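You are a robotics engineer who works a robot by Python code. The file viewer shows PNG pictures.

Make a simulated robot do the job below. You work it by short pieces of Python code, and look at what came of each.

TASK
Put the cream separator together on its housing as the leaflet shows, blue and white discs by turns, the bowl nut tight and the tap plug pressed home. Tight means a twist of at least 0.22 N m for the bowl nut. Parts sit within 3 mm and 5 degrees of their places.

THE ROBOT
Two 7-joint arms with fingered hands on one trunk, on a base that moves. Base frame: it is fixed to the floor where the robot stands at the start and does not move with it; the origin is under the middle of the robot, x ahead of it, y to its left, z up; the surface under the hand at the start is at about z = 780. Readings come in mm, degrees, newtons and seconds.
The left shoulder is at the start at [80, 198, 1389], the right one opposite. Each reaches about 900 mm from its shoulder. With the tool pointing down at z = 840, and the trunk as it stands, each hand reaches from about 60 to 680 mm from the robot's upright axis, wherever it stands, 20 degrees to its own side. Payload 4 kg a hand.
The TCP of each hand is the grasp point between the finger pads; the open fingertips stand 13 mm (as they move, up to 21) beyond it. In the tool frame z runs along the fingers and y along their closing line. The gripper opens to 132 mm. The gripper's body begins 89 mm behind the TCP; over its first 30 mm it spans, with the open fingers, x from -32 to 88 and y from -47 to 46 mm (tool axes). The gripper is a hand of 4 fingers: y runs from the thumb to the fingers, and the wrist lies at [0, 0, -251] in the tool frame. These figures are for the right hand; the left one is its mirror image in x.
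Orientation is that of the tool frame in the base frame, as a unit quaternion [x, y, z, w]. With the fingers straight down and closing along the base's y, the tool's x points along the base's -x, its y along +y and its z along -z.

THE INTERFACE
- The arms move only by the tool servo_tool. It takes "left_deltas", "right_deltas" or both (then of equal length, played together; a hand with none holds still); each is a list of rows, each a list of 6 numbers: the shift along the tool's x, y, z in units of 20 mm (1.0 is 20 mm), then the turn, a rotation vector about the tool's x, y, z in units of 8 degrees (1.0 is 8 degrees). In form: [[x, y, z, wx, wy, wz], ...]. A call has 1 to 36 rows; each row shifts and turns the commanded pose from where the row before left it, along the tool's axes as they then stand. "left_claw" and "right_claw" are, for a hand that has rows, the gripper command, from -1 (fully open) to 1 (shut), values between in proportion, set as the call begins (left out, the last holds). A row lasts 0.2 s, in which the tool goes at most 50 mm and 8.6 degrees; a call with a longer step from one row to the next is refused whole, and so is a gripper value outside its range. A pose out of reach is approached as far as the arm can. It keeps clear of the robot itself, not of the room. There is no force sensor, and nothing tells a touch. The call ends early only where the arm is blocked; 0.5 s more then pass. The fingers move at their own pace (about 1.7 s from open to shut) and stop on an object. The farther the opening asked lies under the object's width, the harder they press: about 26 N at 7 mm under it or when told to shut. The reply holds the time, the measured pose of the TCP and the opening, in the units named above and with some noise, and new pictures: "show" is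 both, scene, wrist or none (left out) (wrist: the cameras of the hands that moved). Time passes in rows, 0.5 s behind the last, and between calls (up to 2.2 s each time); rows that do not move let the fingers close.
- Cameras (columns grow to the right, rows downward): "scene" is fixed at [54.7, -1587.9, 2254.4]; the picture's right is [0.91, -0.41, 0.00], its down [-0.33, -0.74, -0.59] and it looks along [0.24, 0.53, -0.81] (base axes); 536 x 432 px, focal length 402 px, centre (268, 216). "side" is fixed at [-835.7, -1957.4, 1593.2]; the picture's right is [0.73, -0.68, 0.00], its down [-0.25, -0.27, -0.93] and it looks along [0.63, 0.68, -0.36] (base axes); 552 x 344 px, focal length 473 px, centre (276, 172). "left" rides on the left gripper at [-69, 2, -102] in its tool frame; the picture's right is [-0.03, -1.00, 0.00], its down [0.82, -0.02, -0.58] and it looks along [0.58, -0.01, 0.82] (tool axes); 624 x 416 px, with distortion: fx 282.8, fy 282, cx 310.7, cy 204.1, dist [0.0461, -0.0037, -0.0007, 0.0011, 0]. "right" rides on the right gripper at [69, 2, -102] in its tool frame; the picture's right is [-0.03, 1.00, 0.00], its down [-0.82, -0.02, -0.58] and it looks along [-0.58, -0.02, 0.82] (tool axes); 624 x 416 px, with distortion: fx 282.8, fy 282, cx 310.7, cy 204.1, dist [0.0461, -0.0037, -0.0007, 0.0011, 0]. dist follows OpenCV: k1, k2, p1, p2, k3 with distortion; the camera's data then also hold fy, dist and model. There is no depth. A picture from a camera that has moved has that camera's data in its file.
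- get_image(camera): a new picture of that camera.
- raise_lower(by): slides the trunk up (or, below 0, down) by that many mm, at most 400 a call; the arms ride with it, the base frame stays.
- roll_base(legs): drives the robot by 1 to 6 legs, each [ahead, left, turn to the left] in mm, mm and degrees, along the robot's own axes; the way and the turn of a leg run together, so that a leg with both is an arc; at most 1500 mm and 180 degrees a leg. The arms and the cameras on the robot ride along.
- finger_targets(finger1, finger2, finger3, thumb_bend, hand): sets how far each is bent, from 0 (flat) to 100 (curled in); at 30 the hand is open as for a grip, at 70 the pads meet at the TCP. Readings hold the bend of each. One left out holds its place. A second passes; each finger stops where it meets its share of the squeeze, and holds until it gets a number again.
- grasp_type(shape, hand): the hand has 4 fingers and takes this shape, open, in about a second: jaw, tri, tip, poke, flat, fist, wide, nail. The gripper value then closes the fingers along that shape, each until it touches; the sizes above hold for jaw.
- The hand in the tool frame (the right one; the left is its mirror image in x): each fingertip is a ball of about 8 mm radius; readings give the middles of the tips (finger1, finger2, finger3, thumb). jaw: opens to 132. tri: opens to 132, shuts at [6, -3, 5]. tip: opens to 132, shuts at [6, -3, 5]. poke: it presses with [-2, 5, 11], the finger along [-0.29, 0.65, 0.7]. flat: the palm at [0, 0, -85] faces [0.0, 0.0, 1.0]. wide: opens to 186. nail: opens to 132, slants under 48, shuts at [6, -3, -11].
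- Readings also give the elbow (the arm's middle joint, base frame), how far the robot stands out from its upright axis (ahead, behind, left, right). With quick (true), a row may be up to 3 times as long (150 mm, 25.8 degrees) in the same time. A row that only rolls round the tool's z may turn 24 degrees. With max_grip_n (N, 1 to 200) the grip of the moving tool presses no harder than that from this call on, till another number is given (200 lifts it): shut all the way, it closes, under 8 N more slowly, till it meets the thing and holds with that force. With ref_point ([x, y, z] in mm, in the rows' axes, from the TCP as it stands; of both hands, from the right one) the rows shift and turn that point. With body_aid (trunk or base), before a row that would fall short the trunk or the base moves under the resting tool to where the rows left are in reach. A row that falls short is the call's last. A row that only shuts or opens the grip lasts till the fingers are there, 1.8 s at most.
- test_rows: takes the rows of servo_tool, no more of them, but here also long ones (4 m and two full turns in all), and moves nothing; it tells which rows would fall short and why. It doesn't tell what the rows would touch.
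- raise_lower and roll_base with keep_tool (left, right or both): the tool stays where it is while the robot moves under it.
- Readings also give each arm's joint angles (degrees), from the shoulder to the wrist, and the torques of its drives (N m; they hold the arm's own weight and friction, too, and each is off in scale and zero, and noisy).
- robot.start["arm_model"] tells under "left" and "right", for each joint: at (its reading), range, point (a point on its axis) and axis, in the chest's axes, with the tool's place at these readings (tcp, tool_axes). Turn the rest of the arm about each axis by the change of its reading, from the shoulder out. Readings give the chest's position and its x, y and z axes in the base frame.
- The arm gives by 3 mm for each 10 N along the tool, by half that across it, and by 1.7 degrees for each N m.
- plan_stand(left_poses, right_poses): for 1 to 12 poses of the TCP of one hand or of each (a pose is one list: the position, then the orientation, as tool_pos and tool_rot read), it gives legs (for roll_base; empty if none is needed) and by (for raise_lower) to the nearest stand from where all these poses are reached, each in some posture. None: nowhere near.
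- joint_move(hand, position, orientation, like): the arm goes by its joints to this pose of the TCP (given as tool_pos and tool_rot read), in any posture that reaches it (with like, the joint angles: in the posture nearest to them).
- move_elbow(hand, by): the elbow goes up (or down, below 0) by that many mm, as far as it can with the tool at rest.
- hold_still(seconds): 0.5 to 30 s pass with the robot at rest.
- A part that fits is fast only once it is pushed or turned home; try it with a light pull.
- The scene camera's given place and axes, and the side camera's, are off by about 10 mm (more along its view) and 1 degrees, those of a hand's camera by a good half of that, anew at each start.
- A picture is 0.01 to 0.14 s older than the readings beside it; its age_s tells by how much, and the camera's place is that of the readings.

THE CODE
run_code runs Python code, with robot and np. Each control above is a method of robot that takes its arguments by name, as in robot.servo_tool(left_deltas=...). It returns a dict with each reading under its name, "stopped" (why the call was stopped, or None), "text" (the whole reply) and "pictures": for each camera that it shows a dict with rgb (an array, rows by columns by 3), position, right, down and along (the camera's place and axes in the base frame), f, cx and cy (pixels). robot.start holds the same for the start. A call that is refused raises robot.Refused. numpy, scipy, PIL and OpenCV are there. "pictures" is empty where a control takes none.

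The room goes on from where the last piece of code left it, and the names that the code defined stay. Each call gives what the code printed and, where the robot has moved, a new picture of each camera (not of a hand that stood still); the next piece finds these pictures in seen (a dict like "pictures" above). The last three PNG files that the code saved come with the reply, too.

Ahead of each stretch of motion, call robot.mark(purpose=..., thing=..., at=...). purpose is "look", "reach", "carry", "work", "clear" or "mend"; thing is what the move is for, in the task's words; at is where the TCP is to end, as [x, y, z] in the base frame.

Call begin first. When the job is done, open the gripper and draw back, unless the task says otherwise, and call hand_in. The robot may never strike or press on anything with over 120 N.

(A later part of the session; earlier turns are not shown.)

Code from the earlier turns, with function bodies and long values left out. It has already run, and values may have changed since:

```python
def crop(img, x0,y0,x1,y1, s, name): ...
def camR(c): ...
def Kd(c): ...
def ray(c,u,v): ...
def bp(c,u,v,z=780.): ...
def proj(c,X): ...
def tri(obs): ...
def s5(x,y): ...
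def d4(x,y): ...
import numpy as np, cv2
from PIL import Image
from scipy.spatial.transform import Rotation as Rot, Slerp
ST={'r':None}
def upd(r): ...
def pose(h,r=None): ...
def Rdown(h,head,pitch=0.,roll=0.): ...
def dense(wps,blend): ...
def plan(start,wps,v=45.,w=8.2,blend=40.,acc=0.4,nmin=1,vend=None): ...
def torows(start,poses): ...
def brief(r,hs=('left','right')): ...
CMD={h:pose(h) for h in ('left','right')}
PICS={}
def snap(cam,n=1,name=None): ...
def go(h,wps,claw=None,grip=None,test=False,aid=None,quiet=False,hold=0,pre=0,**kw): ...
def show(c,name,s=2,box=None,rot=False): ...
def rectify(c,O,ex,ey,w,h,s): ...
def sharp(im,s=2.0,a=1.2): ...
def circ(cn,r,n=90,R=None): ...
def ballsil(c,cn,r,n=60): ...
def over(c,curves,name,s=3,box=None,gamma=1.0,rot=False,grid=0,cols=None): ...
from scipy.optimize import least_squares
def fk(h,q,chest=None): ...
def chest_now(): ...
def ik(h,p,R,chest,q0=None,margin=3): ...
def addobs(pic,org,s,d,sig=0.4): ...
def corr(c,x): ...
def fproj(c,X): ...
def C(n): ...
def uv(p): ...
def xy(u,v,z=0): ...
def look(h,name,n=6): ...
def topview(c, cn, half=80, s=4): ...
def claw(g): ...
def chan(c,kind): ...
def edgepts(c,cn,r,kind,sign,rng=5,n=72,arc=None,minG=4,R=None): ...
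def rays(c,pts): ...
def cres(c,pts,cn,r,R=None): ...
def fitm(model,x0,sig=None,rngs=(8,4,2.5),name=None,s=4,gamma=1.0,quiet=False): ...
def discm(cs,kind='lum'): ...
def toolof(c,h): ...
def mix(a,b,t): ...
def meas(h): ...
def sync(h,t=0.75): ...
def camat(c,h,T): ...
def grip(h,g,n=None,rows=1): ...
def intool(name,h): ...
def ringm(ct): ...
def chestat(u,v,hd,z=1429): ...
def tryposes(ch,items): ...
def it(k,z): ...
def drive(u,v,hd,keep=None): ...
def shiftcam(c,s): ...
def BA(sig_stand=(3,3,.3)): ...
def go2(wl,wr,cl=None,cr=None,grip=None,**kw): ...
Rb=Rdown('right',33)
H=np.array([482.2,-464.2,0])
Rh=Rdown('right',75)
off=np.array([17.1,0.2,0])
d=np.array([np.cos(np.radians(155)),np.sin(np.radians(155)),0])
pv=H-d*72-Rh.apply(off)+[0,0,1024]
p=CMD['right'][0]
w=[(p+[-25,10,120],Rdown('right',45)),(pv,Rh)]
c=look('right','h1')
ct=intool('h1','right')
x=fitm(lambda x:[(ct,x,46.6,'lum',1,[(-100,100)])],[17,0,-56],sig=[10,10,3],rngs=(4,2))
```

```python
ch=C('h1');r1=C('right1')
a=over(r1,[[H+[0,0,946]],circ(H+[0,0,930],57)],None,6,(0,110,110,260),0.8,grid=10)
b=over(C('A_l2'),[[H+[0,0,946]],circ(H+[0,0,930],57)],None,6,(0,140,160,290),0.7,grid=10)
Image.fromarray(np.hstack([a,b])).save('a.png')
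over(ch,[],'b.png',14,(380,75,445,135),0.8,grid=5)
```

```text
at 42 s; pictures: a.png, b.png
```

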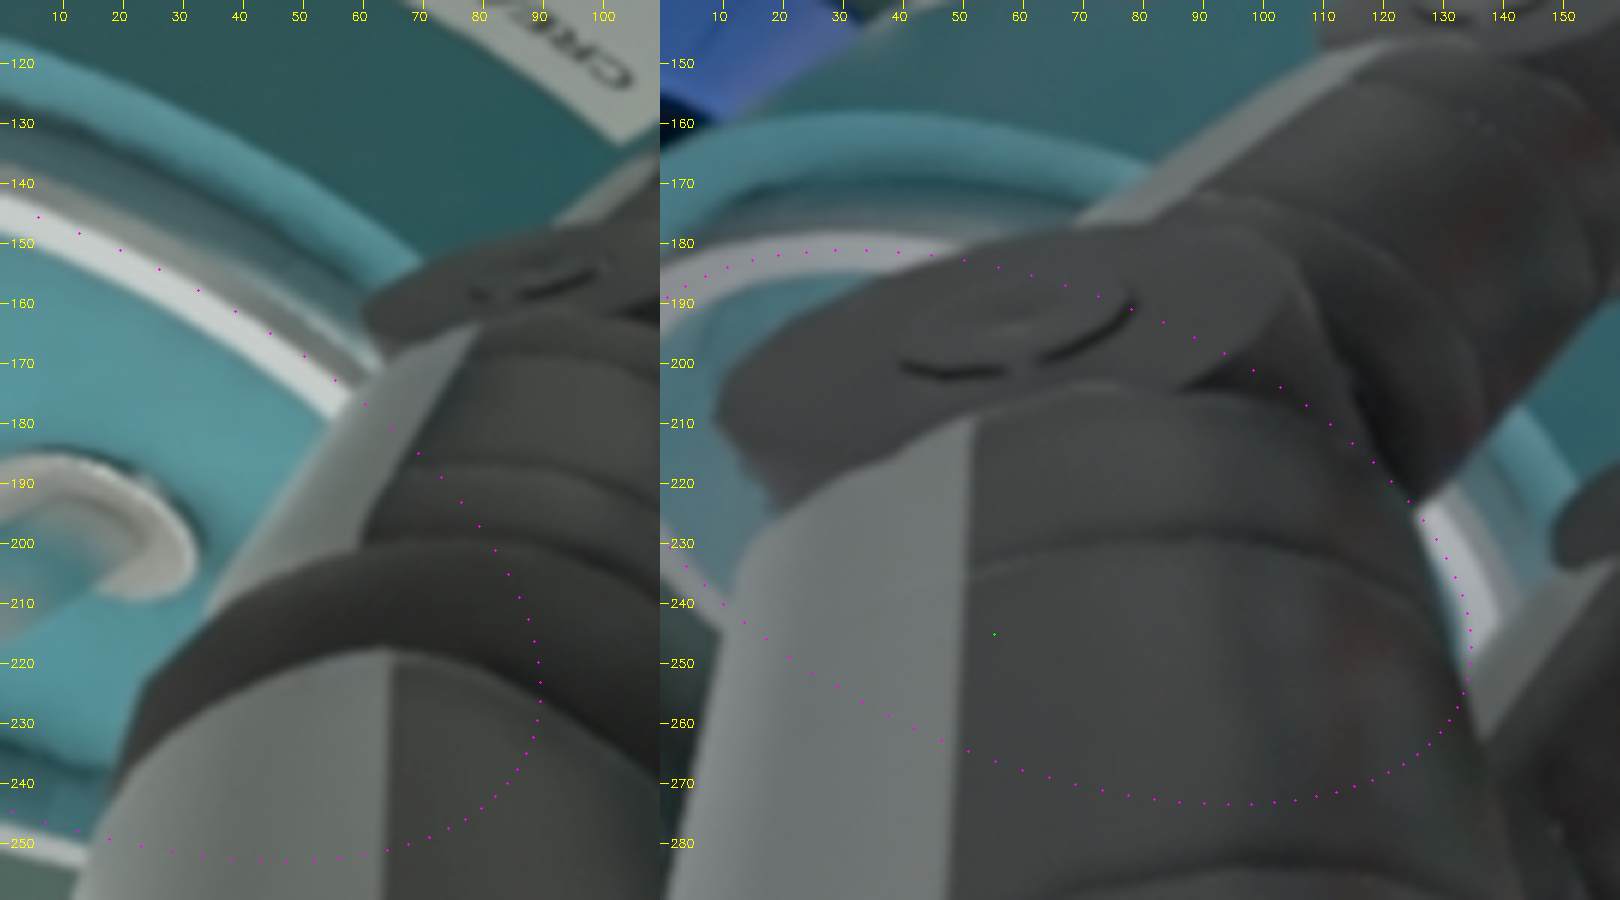

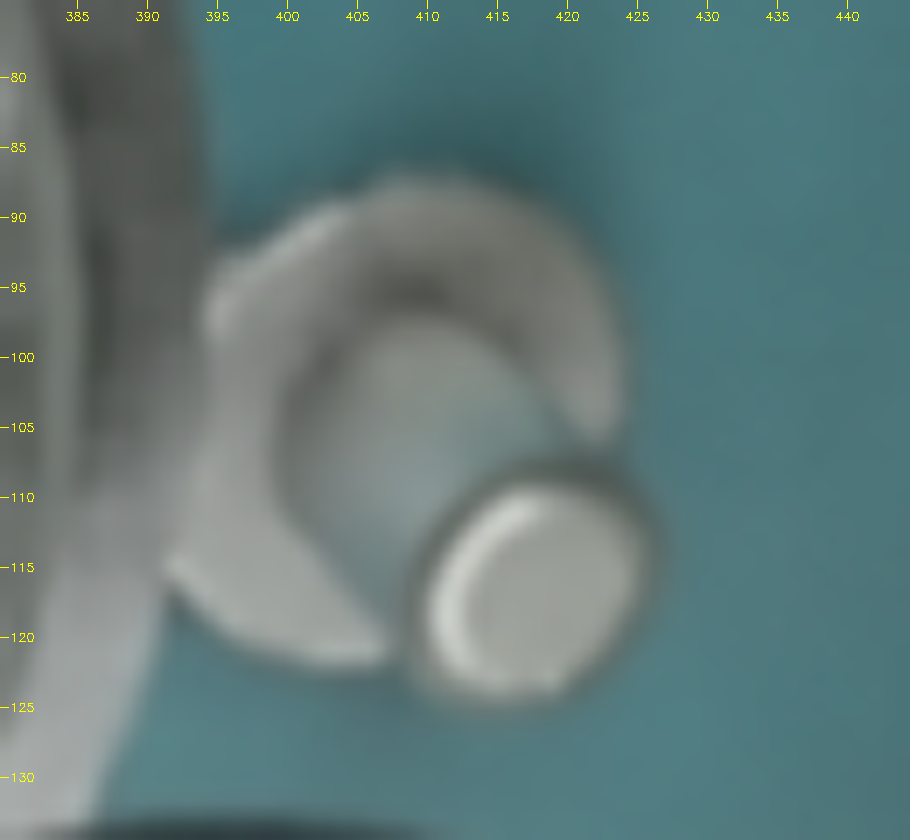

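```python
e1=edgepts(ch,H+[0,0,931],55,'r',-1,6,arc=(-175,-10),n=120)
e2=edgepts(ch,H+[0,0,931],55,'r',-1,6,arc=(10,175),n=120)
Eh=np.vstack([e1,e2]);Eh=Eh[(Eh[:,0]>380)&(Eh[:,1]<160)&((Eh[:,0]>450)|(Eh[:,1]<30))];print(len(Eh))
Er=np.array([(0,148.5),(20,157.5),(40,169),(54,179),(0,246.5),(14,249.5)]);El=np.array([(0,194),(15,186.5),(28,184.3),(40,184.5),(126,227),(131,242),(0,226.5),(10,238)])
cl=C('A_l2')
def f(x): return np.concatenate([cres(ch,Eh,x[:3],x[3]),cres(r1,Er,x[:3],x[3]),cres(cl,El,x[:3],x[3]),(fproj(ch,[x[0],x[1],x[4]])[0]-[418.3,117])*2,(fproj(ch,[x[0],x[1],x[5]])[0]-[407,105])*1])
s=least_squares(f,[482,-464,931,55,946,926],loss='cauchy');print(s.x,f(s.x).round(1))
HS=s.x
over(ch,[circ(HS[:3],HS[3]),circ([*HS[:2],HS[4]],5,30),circ([*HS[:2],HS[5]],11,30),circ([*HS[:2],HS[5]],6,30)],'a.png',6,(350,0,530,190),0.8,grid=20)
```

```text
51
[ 482.99 -464.07  932.43   55.5   947.33  921.39] [ 0.1 -0.   0.1 -0.   0.1  0.1 -0.   0.  -0.1  0.1 -0.  -0.1 -0.  -0.   0.1  0.1  0.1  0.1 -0.  -0.  -0.  -0.2 -0.  -0.2 -0.1 -0.  -0.1  0.  -0.3 -0.1 -0.1
 -0.1 -0.  -0.3 -0.1 -0.2 -0.   0.1  0.9  0.7  0.2 -0.  -0.1  0.  -0.2 -0.   0.  -0.2 -0.  -0.1 -0.  -0.   0.8  1.2  1.2 -0.2  0.9  0.3 -0.2 -0.7 -0.8 -2.1
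  0.4  2.5  2.9  0.2 -0.2  0.  -0. ]
at 42 s; pictures: a.png
```

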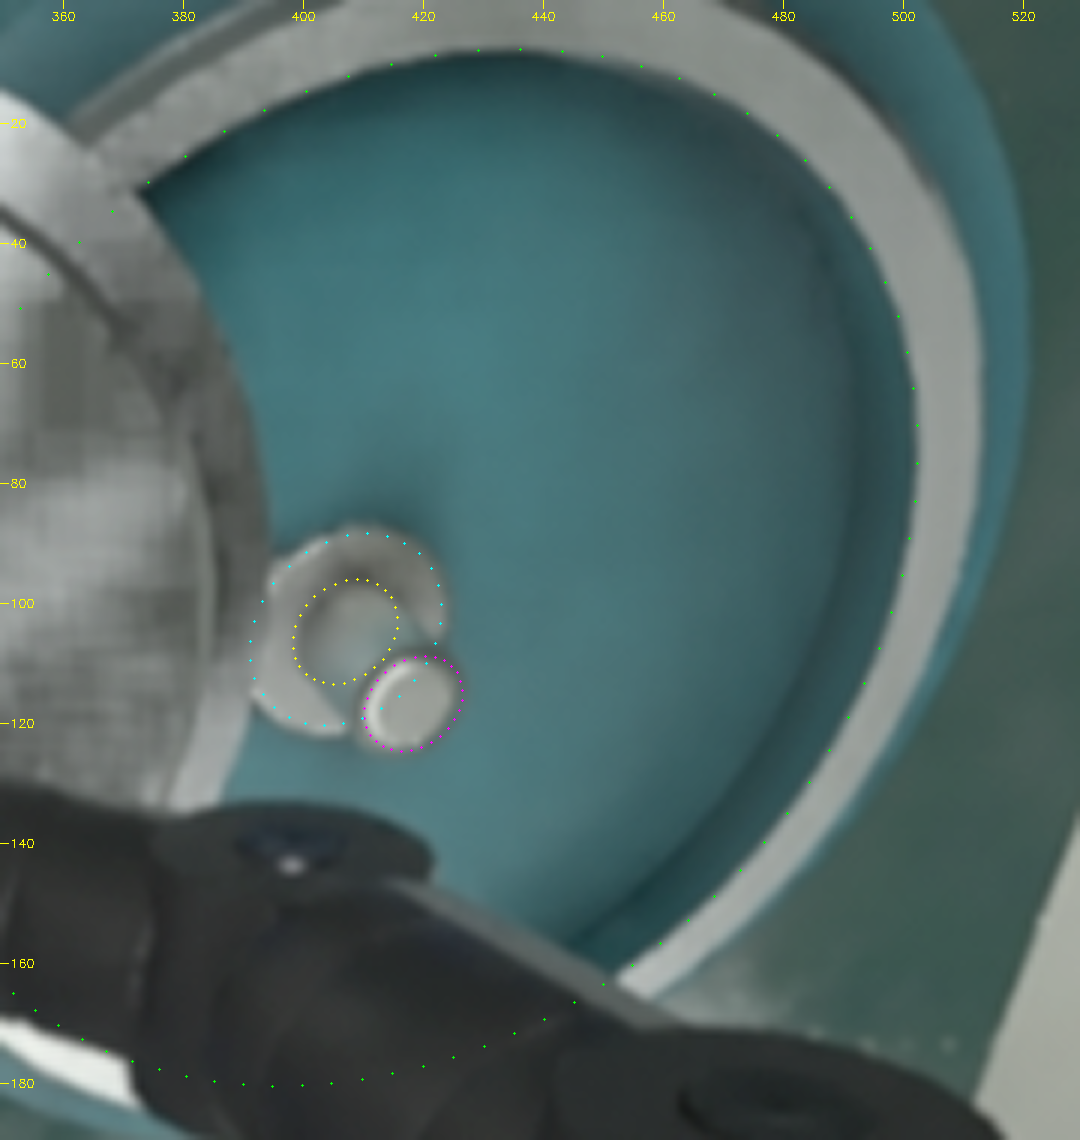

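```python
H=np.array([483.0,-464.1,0])
# relative to this picture's tool pose, so that its reading noise drops out
CMD['right']=mix(CMD['right'],toolof(PICS['h1'],'right'),.7)
off=np.array([16.8,0.2,0])
go('right',[(H-Rh.apply(off)+[0,0,1017],Rh)],v=25,hold=1)
print(sync('right',.5))
c=look('right','h2');T=toolof(PICS['h2'],'right')
xb=fitm(lambda x:[(c,x,46.6,'lum',1,[(-100,100)])],list(T[0]+T[1].apply([16.8,.2,56])),sig=[10,10,3],rngs=(3,2))
xh=fitm(lambda x:[(c,x,55.5,'r',-1,[(-100,-40),(40,100)])],[483,-464,932.4],sig=[10,10,2],rngs=(3,2))
print(xb-xh)
over(c,[circ(xb,46.6),circ(xh,55.5)],'a.png',4,(180,0,440,260),0.8,grid=20)
```

```text
rows 7 err [ 2.26 -0.38  1.7 ] [-0.09 -0.07 -0.11]
t 43.4 stopped None base [211.5, -578.9, 18.5]
 right pos [ 489.8 -448.3 1018.7] z-axis [0.001, -0.002, -1.0] gap 8.0 bend [66.0, 71.0, 72.0, 67.0] J [-45.9, -34.1, 69.8, 78.6, 116.7, 151.6, 16.3]
   tq [-0.47, 5.89, 10.46, 7.82, 0.08, -0.04, 0.03]
(array([ 2.7 , -0.12,  1.47]), array([-0.08, -0.08, -0.15]))
fit [486.14, -464.08, 961.71] n [29] med [0.11]
fit [484.15, -464.44, 933.7] n [18] med [0.11]
[ 2.    0.36 28.01]
at 43 s; pictures: scene, right, side, a.png
```

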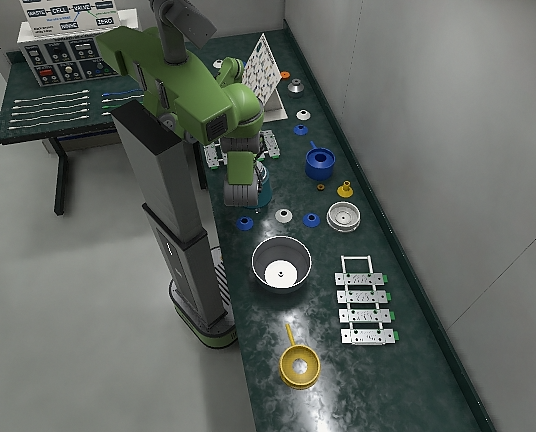

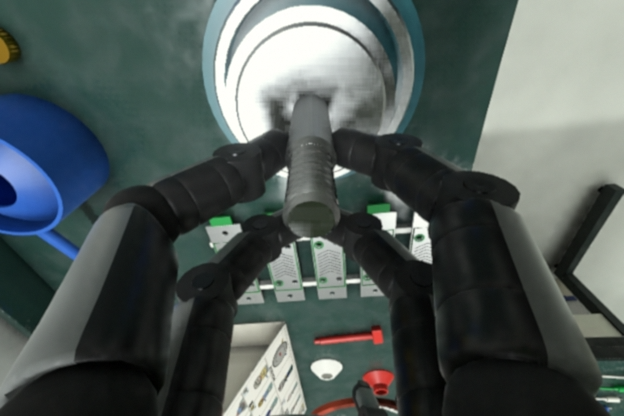

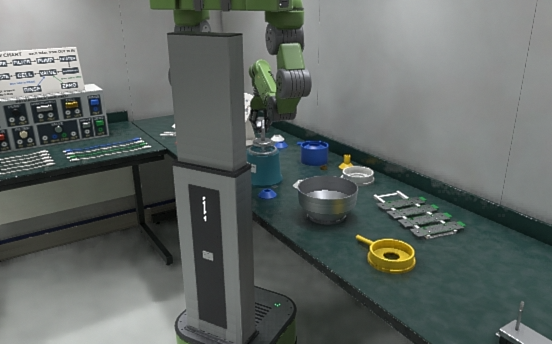

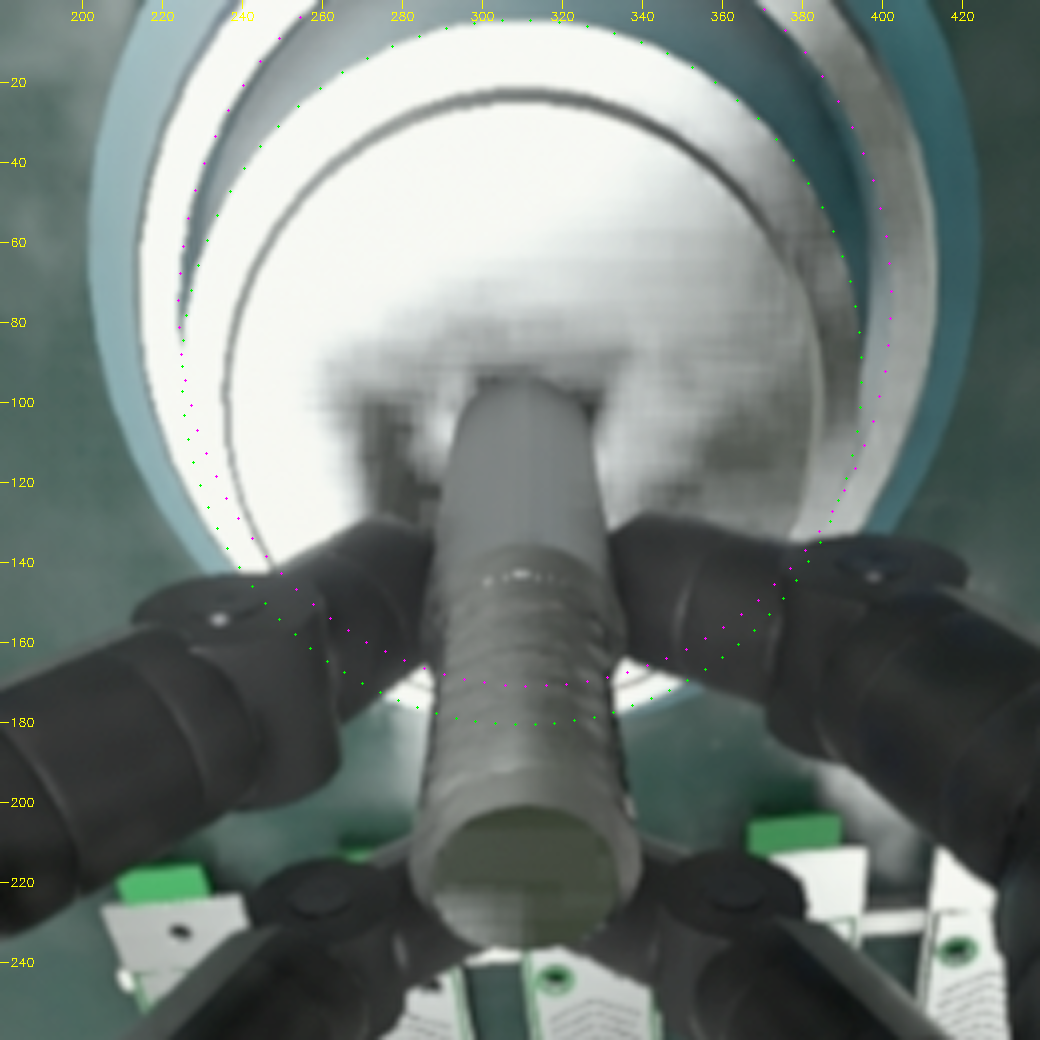

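```python
def rel(h,d,**kw):
    p,R=CMD[h];return go(h,[(p+np.array(d,float),R)],**kw)
def chk(nm):
    c=look('right',nm);T=toolof(PICS[nm],'right');ct=intool(nm,'right')
    xt=fitm(lambda x:[(ct,x,46.6,'lum',1,[(-100,100)])],[16.8,-.2,-56],sig=[10,10,3],rngs=(3,2))
    xb=fitm(lambda x:[(c,x,46.6,'lum',1,[(-100,100)])],list(T[0]+T[1].apply([16.8,.2,56])),sig=[10,10,3],rngs=(3,2))
    xh=fitm(lambda x:[(c,x,55.5,'r',-1,[(-100,-30),(30,100)])],[483.5,-464.2,933],sig=[10,10,2],rngs=(3,2))
    print(xb-xh)
    over(c,[circ(xb,46.6),circ(xh,55.5)],'a.png',4,(180,0,440,260),0.8,grid=20)
rel('right',[-1.7,-0.3,-6],v=8,hold=1)
chk('h3')
```

```text
rows 4 err [0.91 0.78 2.16] [-0.05 -0.03  0.12]
t 44.2 stopped None base [211.5, -578.9, 18.5]
 right pos [ 488.1 -447.5 1013.9] z-axis [0.001, -0.002, -1.0] gap 8.0 bend [66.0, 71.0, 72.0, 67.0] J [-46.1, -33.8, 68.1, 79.5, 117.6, 150.6, 17.4]
   tq [0.21, 6.76, 10.26, 7.28, -0.01, -0.08, 0.01]
fit [16.87, -0.19, -56.47] n [36] med [0.11]
fit [483.74, -463.3, 955.61] n [36] med [0.12]
fit [483.92, -463.08, 933.11] n [20] med [0.09]
[-0.18 -0.23 22.5 ]
at 44 s; pictures: scene, right, side, a.png
```

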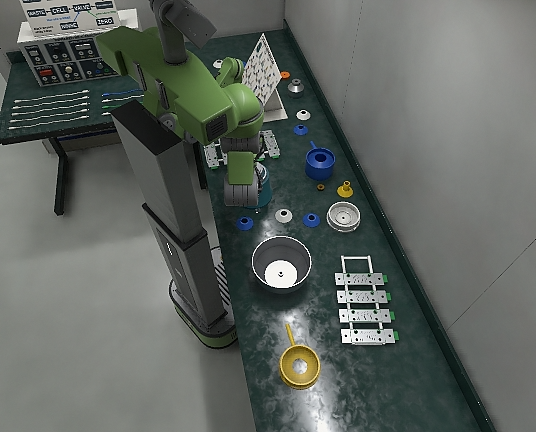

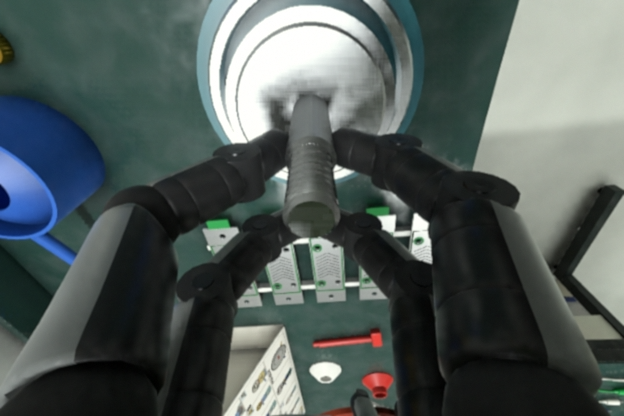

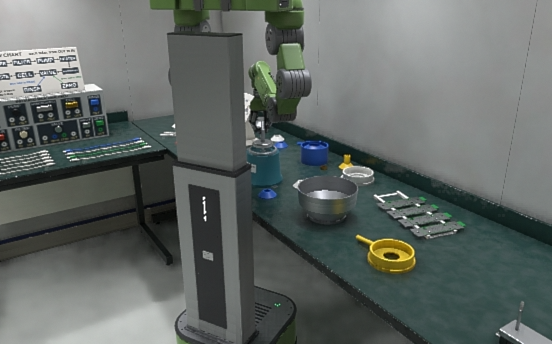

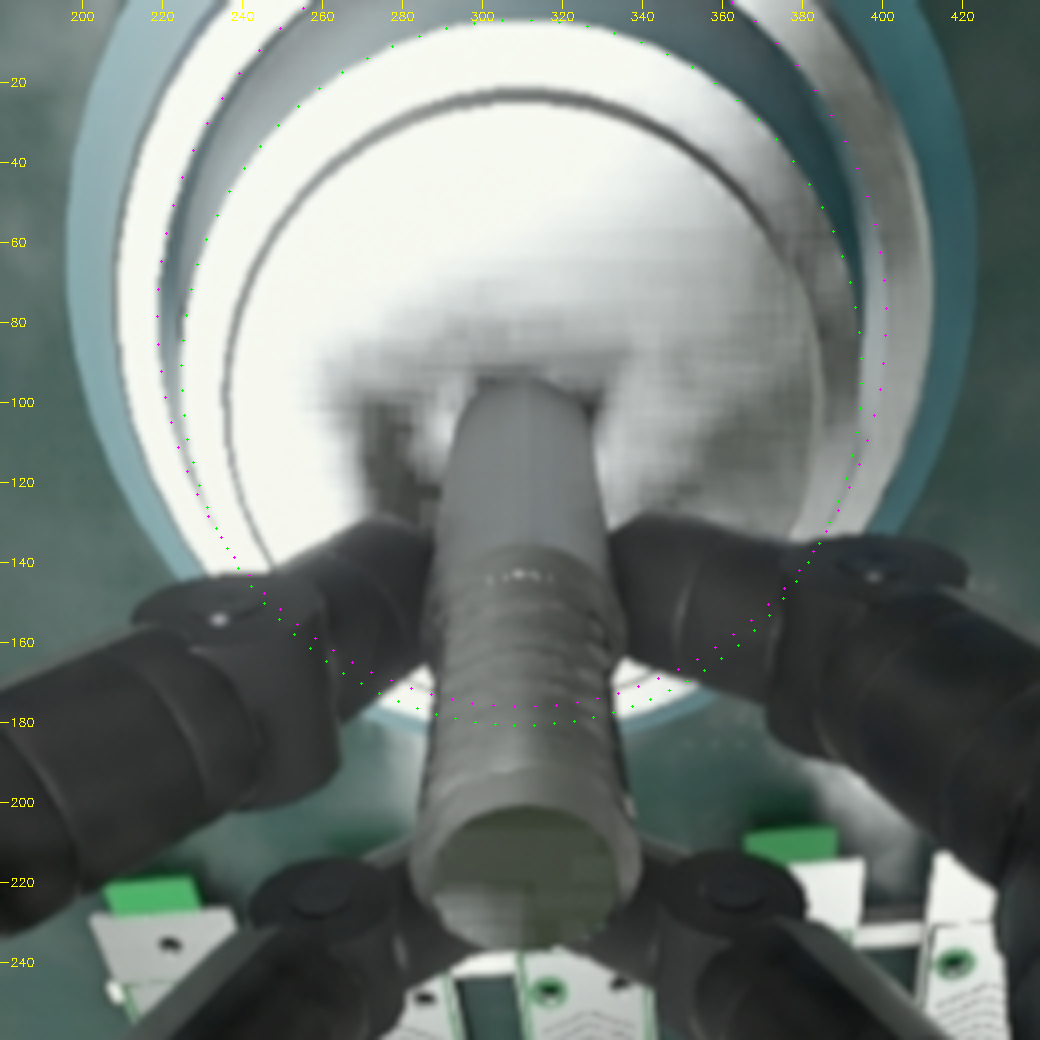

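```python
rel('right',[0,0,-28.5],v=6,hold=1)
chk('h4')
```

```text
rows 9 err [-1.19  1.68  2.56] [-0.07 -0.19 -0.04]
t 46.1 stopped None base [211.5, -578.9, 18.5]
 right pos [ 486.  -446.6  985.8] z-axis [0.004, -0.002, -1.0] gap 8.0 bend [66.0, 71.0, 72.0, 67.0] J [-46.2, -30.7, 60.2, 81.8, 122.2, 144.7, 22.2]
   tq [-1.25, 4.25, 8.4, 5.95, 0.21, 0.25, -0.04]
fit [16.81, 0.14, -55.84] n [40] med [0.08]
fit [483.05, -462.39, 929.79] n [40] med [0.08]
fit [482.77, -463.2, 933.94] n [25] med [0.05]
[ 0.28  0.81 -4.14]
at 46 s; pictures: scene, right, side, a.png
```

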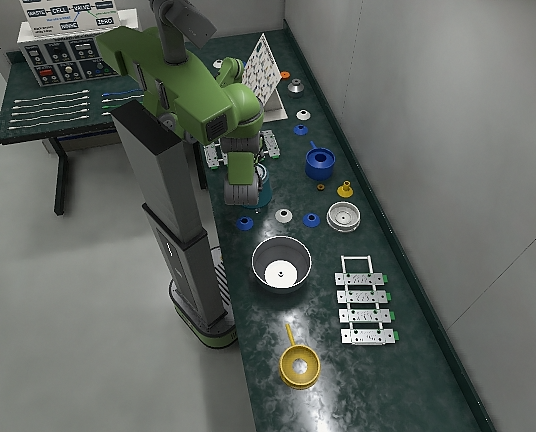

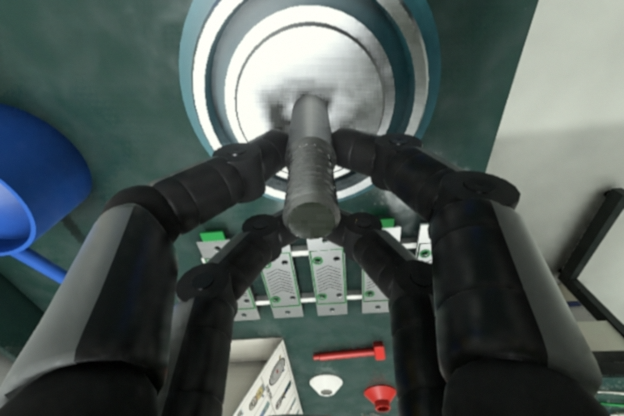

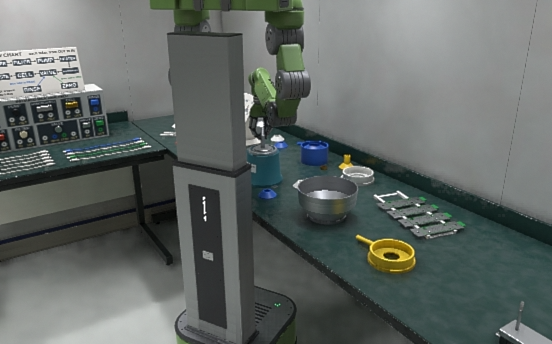

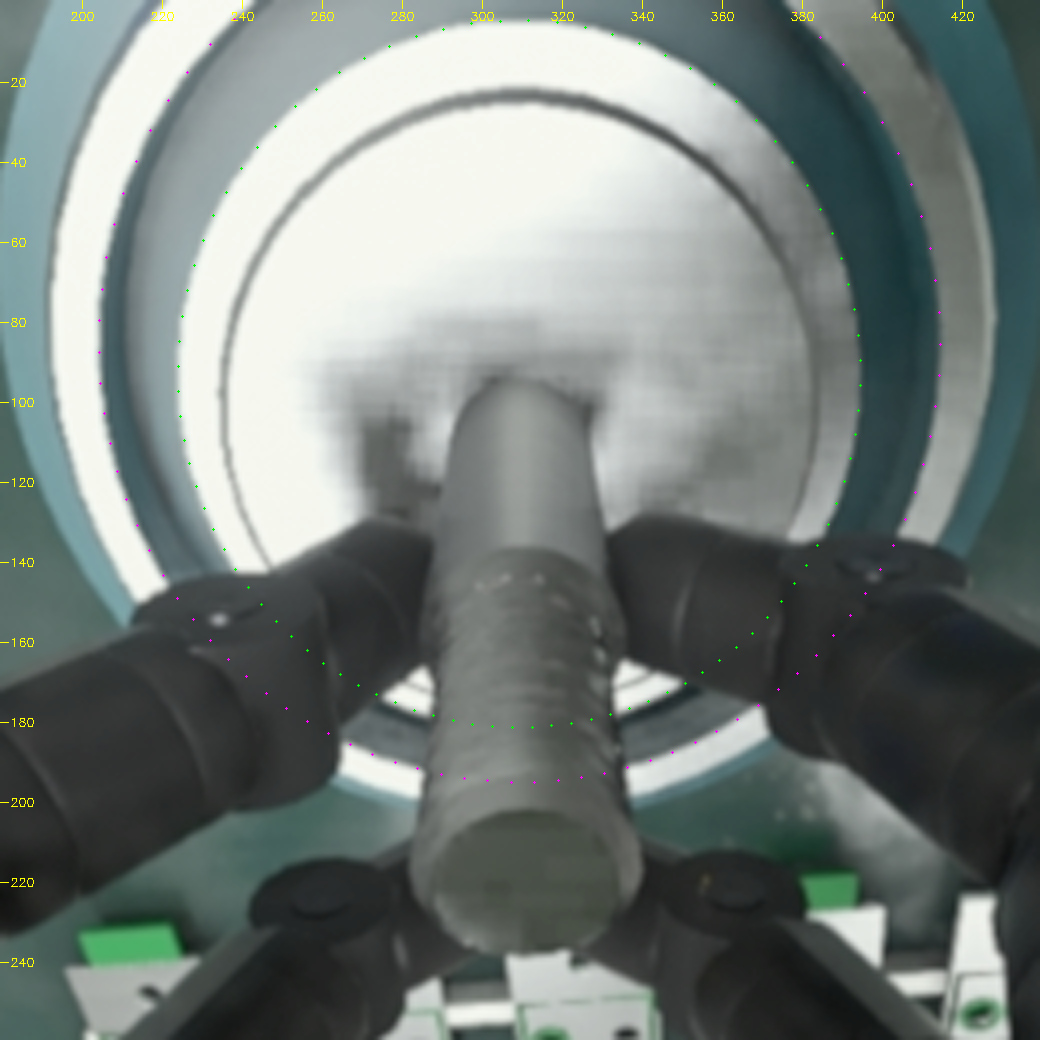

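```python
robot.mark(purpose='clear',thing='bowl base',at=[487,-448,1050])
sync('right',.3)
rel('right',[0,0,66],claw=claw(50),pre=3,v=35)
c=look('right','h5')
xh=fitm(lambda x:[(c,x,55.5,'r',-1,[(-110,-30),(30,110)])],[483.5,-464.2,933],sig=[10,10,2],rngs=(3,2))
xb=fitm(lambda x:[(c,x,46.6,'lum',1,None)],[483.5,-464.2,927],sig=[10,10,3],rngs=(3,2))
print(xb-xh)
over(c,[circ(xb,46.6),circ(xh,55.5),circ([xb[0],xb[1],1027],7,30)],'a.png',4,(180,0,440,260),0.8,grid=20)
Rl=Rdown('left',-40)
go('left',[([483,-464,1048],Rl)],test=True)
```

```text
rows 8 err [ 2.1  -0.31  1.72] [-0.19  0.04 -0.04]
t 49.2 stopped None base [211.5, -578.9, 18.5]
 right pos [ 489.1 -448.  1051.7] z-axis [0.001, -0.004, -1.0] gap 51.6 bend [54.0, 55.0, 55.0, 54.0] J [-46.0, -41.4, 85.4, 70.1, 116.9, 151.3, 16.7]
   tq [-0.63, 5.44, 10.04, 6.87, 0.03, -0.1, -0.03]
fit [484.28, -464.08, 932.44] n [30] med [0.08]
fit [484.52, -463.27, 927.77] n [67] med [0.07]
[ 0.25  0.82 -4.67]
8 rows: left hand would fall short: row 5, 6, 7, 8 (row 5: the arm would meet the other arm; short by 18.0 mm and 0.0 degrees; no clear posture reaches the last pose from here; it does with the base 71.0 mm ahead and -71.0 to the left; it does with the tool turned by [3.0, -30.0, 0.0] degrees about the base axes; with body_aid the robot looks for a place from which the rows are in reach)
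left fingertips at the last pose, as now bent (base frame): [[437.0, -489.0, 1043.0], [467.0, -510.0, 1043.0], [526.0, -439.0, 1043.0], [499.0, -413.0, 1043.0]]
at 49 s; pictures: scene, right, side, a.png
```

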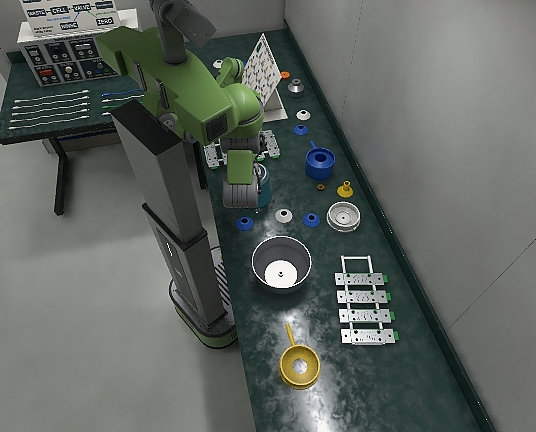

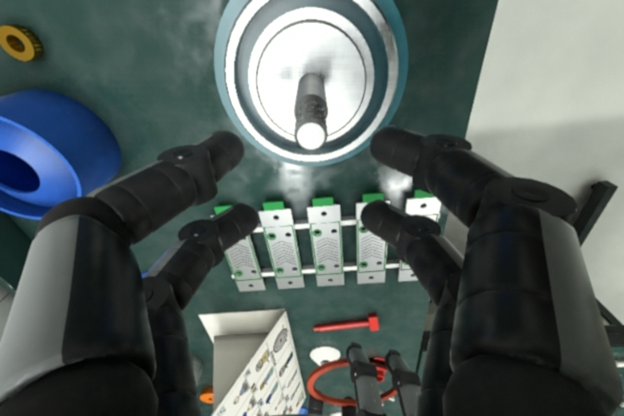

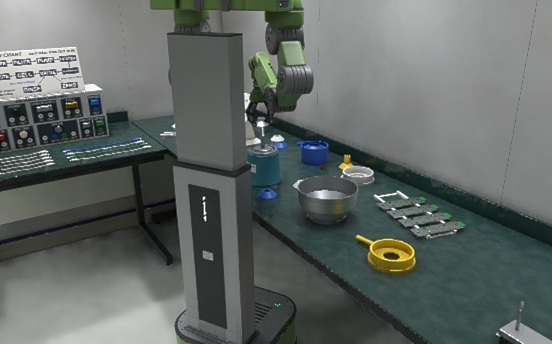

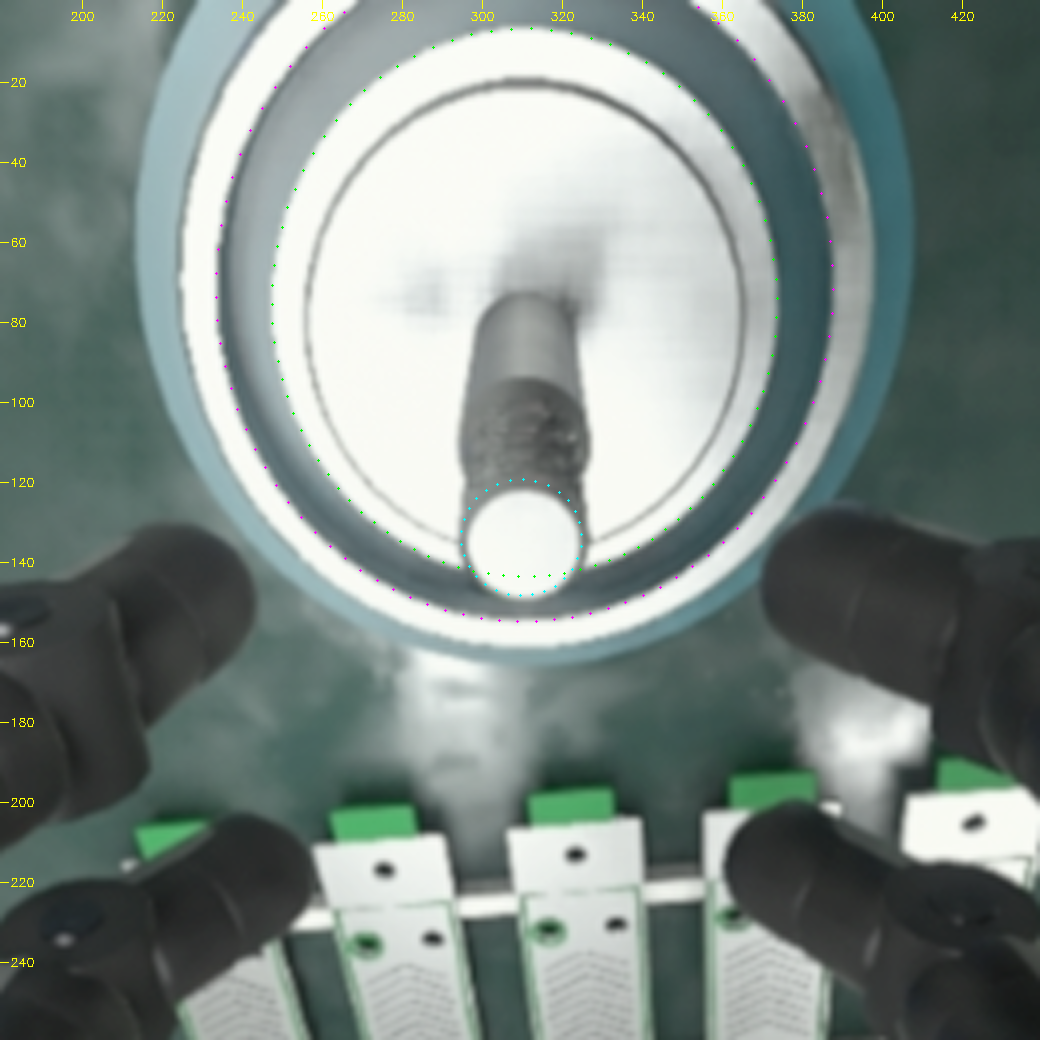

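```python
def go2(wl,wr,cl=None,cr=None,grip=None,dl=0,dr=0,test=False,kl={},kr={},hold=0,**kw):
    pl=[CMD['left']]*dl+(plan(CMD['left'],wl,**{**kw,**kl}) if wl else [CMD['left']]);pr=[CMD['right']]*dr+(plan(CMD['right'],wr,**{**kw,**kr}) if wr else [CMD['right']])
    n=max(len(pl),len(pr))+hold;pl+=[pl[-1]]*(n-len(pl));pr+=[pr[-1]]*(n-len(pr))
    if test:
        k=int(np.ceil(n/35));ix=list(range(k-1,n-1,k))+[n-1]
        r=robot.test_rows(left_deltas=torows(CMD['left'],[pl[i] for i in ix]),right_deltas=torows(CMD['right'],[pr[i] for i in ix]));print(n,r['text']);return 'every row is in reach' in r['text']
    k=int(np.ceil(n/36));m=int(np.ceil(n/k))
    for i in range(0,n,m):
        a={'left_deltas':torows(CMD['left'],pl[i:i+m]),'right_deltas':torows(CMD['right'],pr[i:i+m])}
        if cl is not None: a['left_claw']=cl
        if cr is not None: a['right_claw']=cr
        if grip: a['max_grip_n']=grip
        r=upd(robot.servo_tool(**a));CMD['left']=pl[i:i+m][-1];CMD['right']=pr[i:i+m][-1]
        if r['stopped']:
            print('STOPPED',r['text']);CMD['left']=pose('left');CMD['right']=pose('right');break
    print('rows',n,[(pose(h)[0]-CMD[h][0]) for h in('left','right')]);brief(r);return r
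sync('right',.4);print(sync('left',.7))
H=np.array([483.5,-464.0,0])
Rd=Rdown('right',5,12);PIN=np.array([18,0,5.])
DI=np.array([882.6,-626.9,0])
wr=[([680,-535,1020],Rdown('right',35,6)),(DI+[0,0,885]-Rd.apply(PIN),Rd)]
wl=[([510,-260,1046],Rl),(H+[0,0,1047],Rl)]
if go2(wl,wr,dl=4,test=True,blend=80,kl={'v':35}):
    robot.mark(purpose='carry',thing='rubber ring',at=[483.5,-464,940])
    go2(wl,wr,dl=4,blend=80,kl={'v':35},hold=1)
    c=look('left','r1');cr=look('right','d1')
    show(c,'a.png',2);show(cr,'b.png',2)
```

```text
(array([-0.34,  1.37, -0.45]), array([-0.14, -0.07,  0.04]))
14 every row is in reach
left fingertips at the last pose, as now bent (base frame): [[438.0, -490.0, 1042.0], [467.0, -511.0, 1042.0], [527.0, -439.0, 1042.0], [500.0, -414.0, 1042.0]]
right fingertips at the last pose, as now bent (base frame): [[879.0, -592.0, 886.0], [914.0, -590.0, 893.0], [920.0, -654.0, 893.0], [885.0, -660.0, 886.0]]
rows 15 [array([-0.6, -0.5, -1. ]), array([-0.3 ,  2.06,  0.27])]
t 53.5 stopped None base [211.5, -578.9, 18.5]
 left pos [ 482.9 -464.5 1046. ] z-axis [0.001, -0.003, -1.0] gap 79.2 bend [45.0, 47.0, 46.0, 46.0] J [-38.9, -50.9, 81.9, 84.7, 113.3, 155.7, 3.9]
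   tq [-0.62, 1.67, 10.16, 6.46, 0.26, 0.1, 0.01]
 right pos [ 898.8 -623.4  893.9] z-axis [0.208, 0.022, -0.978] gap 51.6 bend [55.0, 55.0, 55.0, 54.0] J [5.8, 20.8, 24.9, 43.4, 151.2, 92.0, 70.4]
   tq [-0.8, 15.9, 10.07, 7.0, -0.01, -0.28, 0.04]
at 53 s; pictures: scene, right, left, side, a.png, b.png
```

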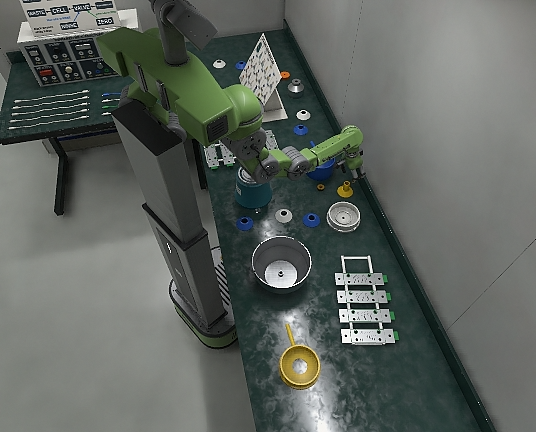

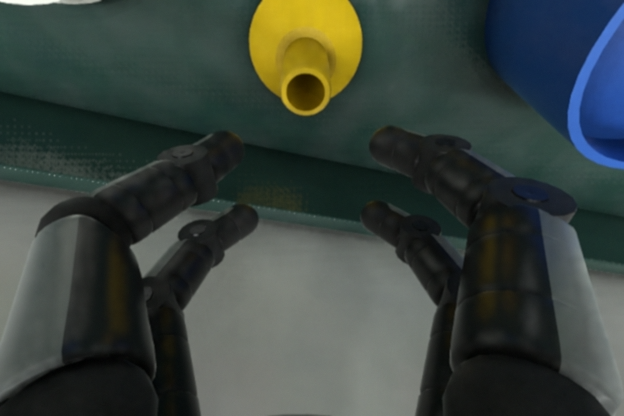

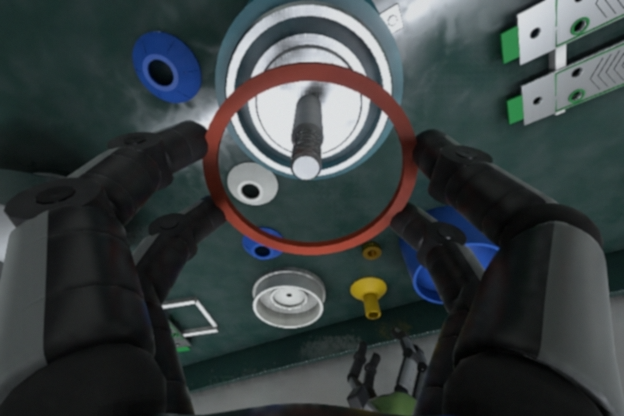

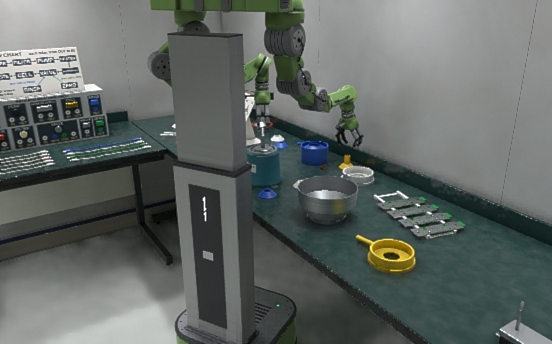

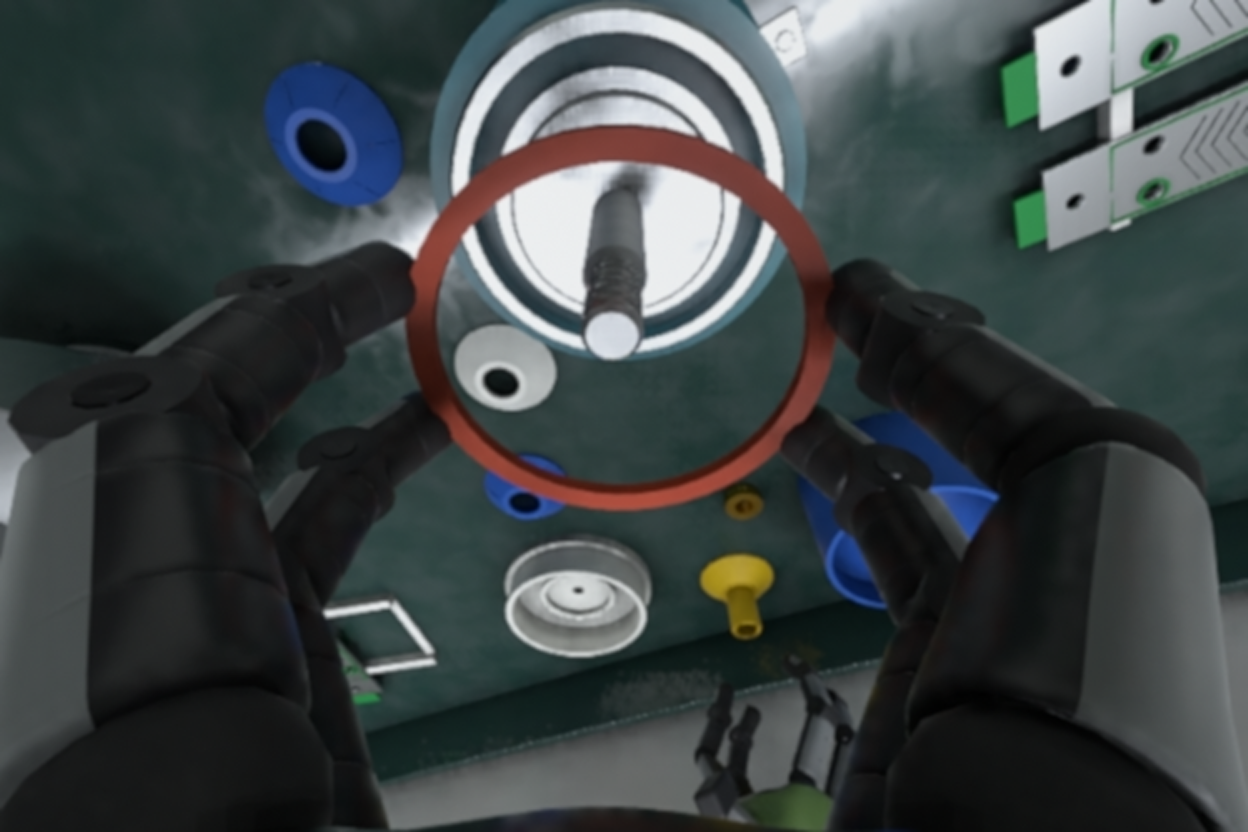

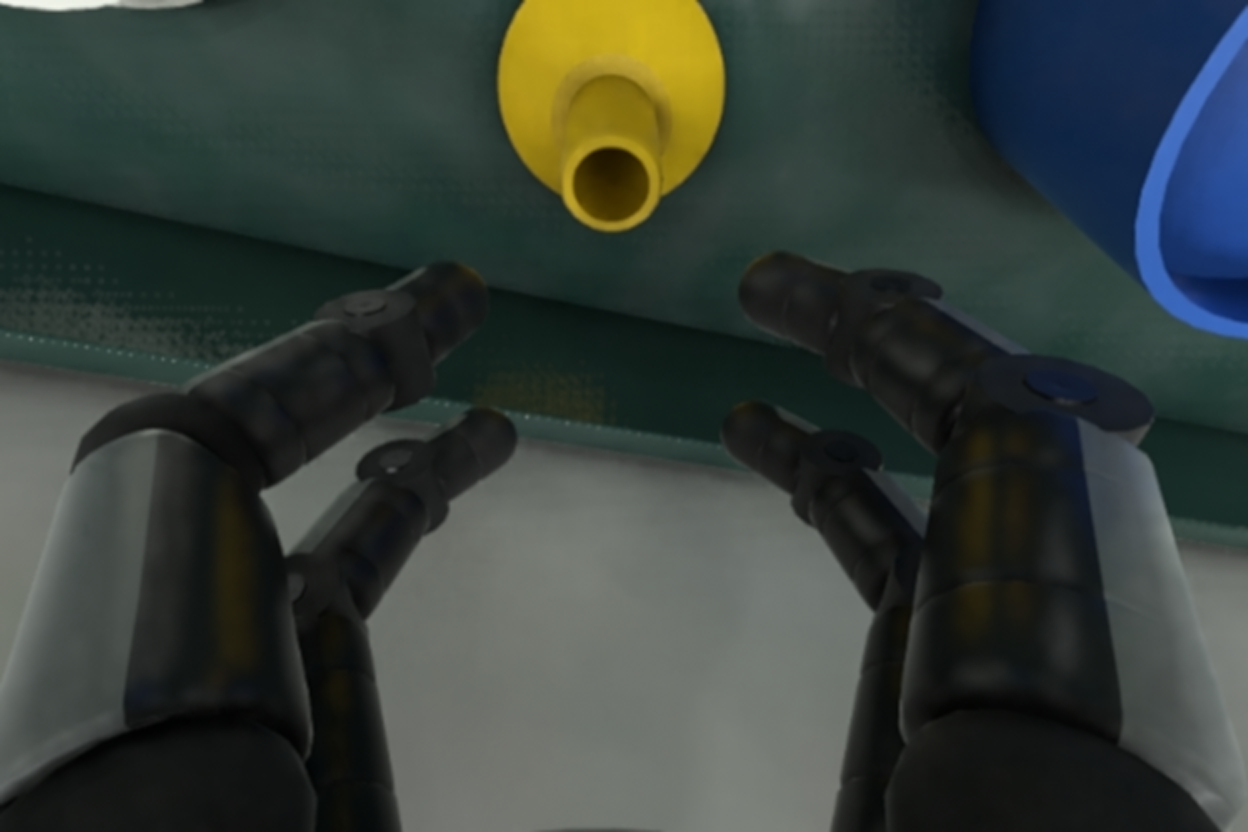

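```python
def ringmodel(c,cn,ro,ri,t,R=None,hand=False):
    dz=np.array([0,0,t]) if R is None else R.apply([0,0,t]);cn=np.array(cn)
    side=[(135,225)] if not hand else [(140,220),(80,100),(260,280)]
    return [(c,cn,ro,'red',1,side if hand else (60,300),R),(c,cn-dz,ro,'red',1,(-35,35),R),(c,cn,ri,'red',-1,(-45,45),R),(c,cn-dz,ri,'lum',-1 if 0 else 0,(70,71),R)][:3]+[(c,cn-dz,ri,'red',-1,[(65,110),(250,295)],R)]
c1,c2=C('ring1'),C('ring2')
x=fitm(lambda x:ringmodel(c1,x[:3],*x[3:6])+ringmodel(c2,x[6:9],*x[3:6]),[558.6,450.4,791,46.6,40.4,3,558.6,450.4,791],sig=[3,3,1,1,1,2,3,3,1],rngs=(3,2))
RG=x[3:6]
ct=intool('r1','left')
xr=fitm(lambda x:ringmodel(ct,x[:3],*RG,Rot.from_rotvec(np.radians([x[3],x[4],0])),True),[-1,0,-6,0,0],sig=[5,5,5,3,3],rngs=(4,2),name='a.png')
xr=fitm(lambda x:ringmodel(ct,x[:3],*RG,None,True),[-1,0,-6],sig=[5,5,5],rngs=(4,2))
c=C('r1')
xh=fitm(lambda x:[(c,x,55.5,'r',-1,[(-40,40),(75,160),(200,285)])],[483.5,-464.2,932.5],sig=[10,10,2],rngs=(4,2))
xb=fitm(lambda x:[(c,x[:3],x[3],'lum',1,[(-40,40),(75,160),(200,285)])],[483.5,-464.2,925.5,47],sig=[10,10,.1,2],rngs=(4,2))
print(bp(c,306.3,167.3,1026.5))
over(c,[circ(xb[:3],xb[3]),circ(xh,55.5),circ([xh[0],xh[1],1026.5],7,30),circ([xh[0],xh[1],929.5],40)],'b.png',5,(200,0,420,220),0.8,grid=20)
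```

```text
fit [558.48, 450.32, 791.02, 46.34, 40.4, 1.51, 558.27, 451.15, 790.81] n [48, 14, 18, 18, 48, 14, 18, 18] med [0.12, 0.2, 0.32, 0.16, 0.13, 0.25, 0.22, 0.49]
fit [-2.01, 0.04, -5.71, 0.04, -1.77] n [24, 14, 18, 18] med [0.12, 1.42, 0.23, 0.56]
fit [-1.82, -0.08, -4.69] n [24, 14, 18, 18] med [0.18, 0.2, 1.72, 1.08]
fit [481.7, -464.55, 932.05] n [46] med [0.05]
fit [482.81, -465.5, 925.5, 47.13] n [46] med [0.06]
[ 483.66 -465.48 1026.5 ]
at 53 s; pictures: a.png, b.png
```

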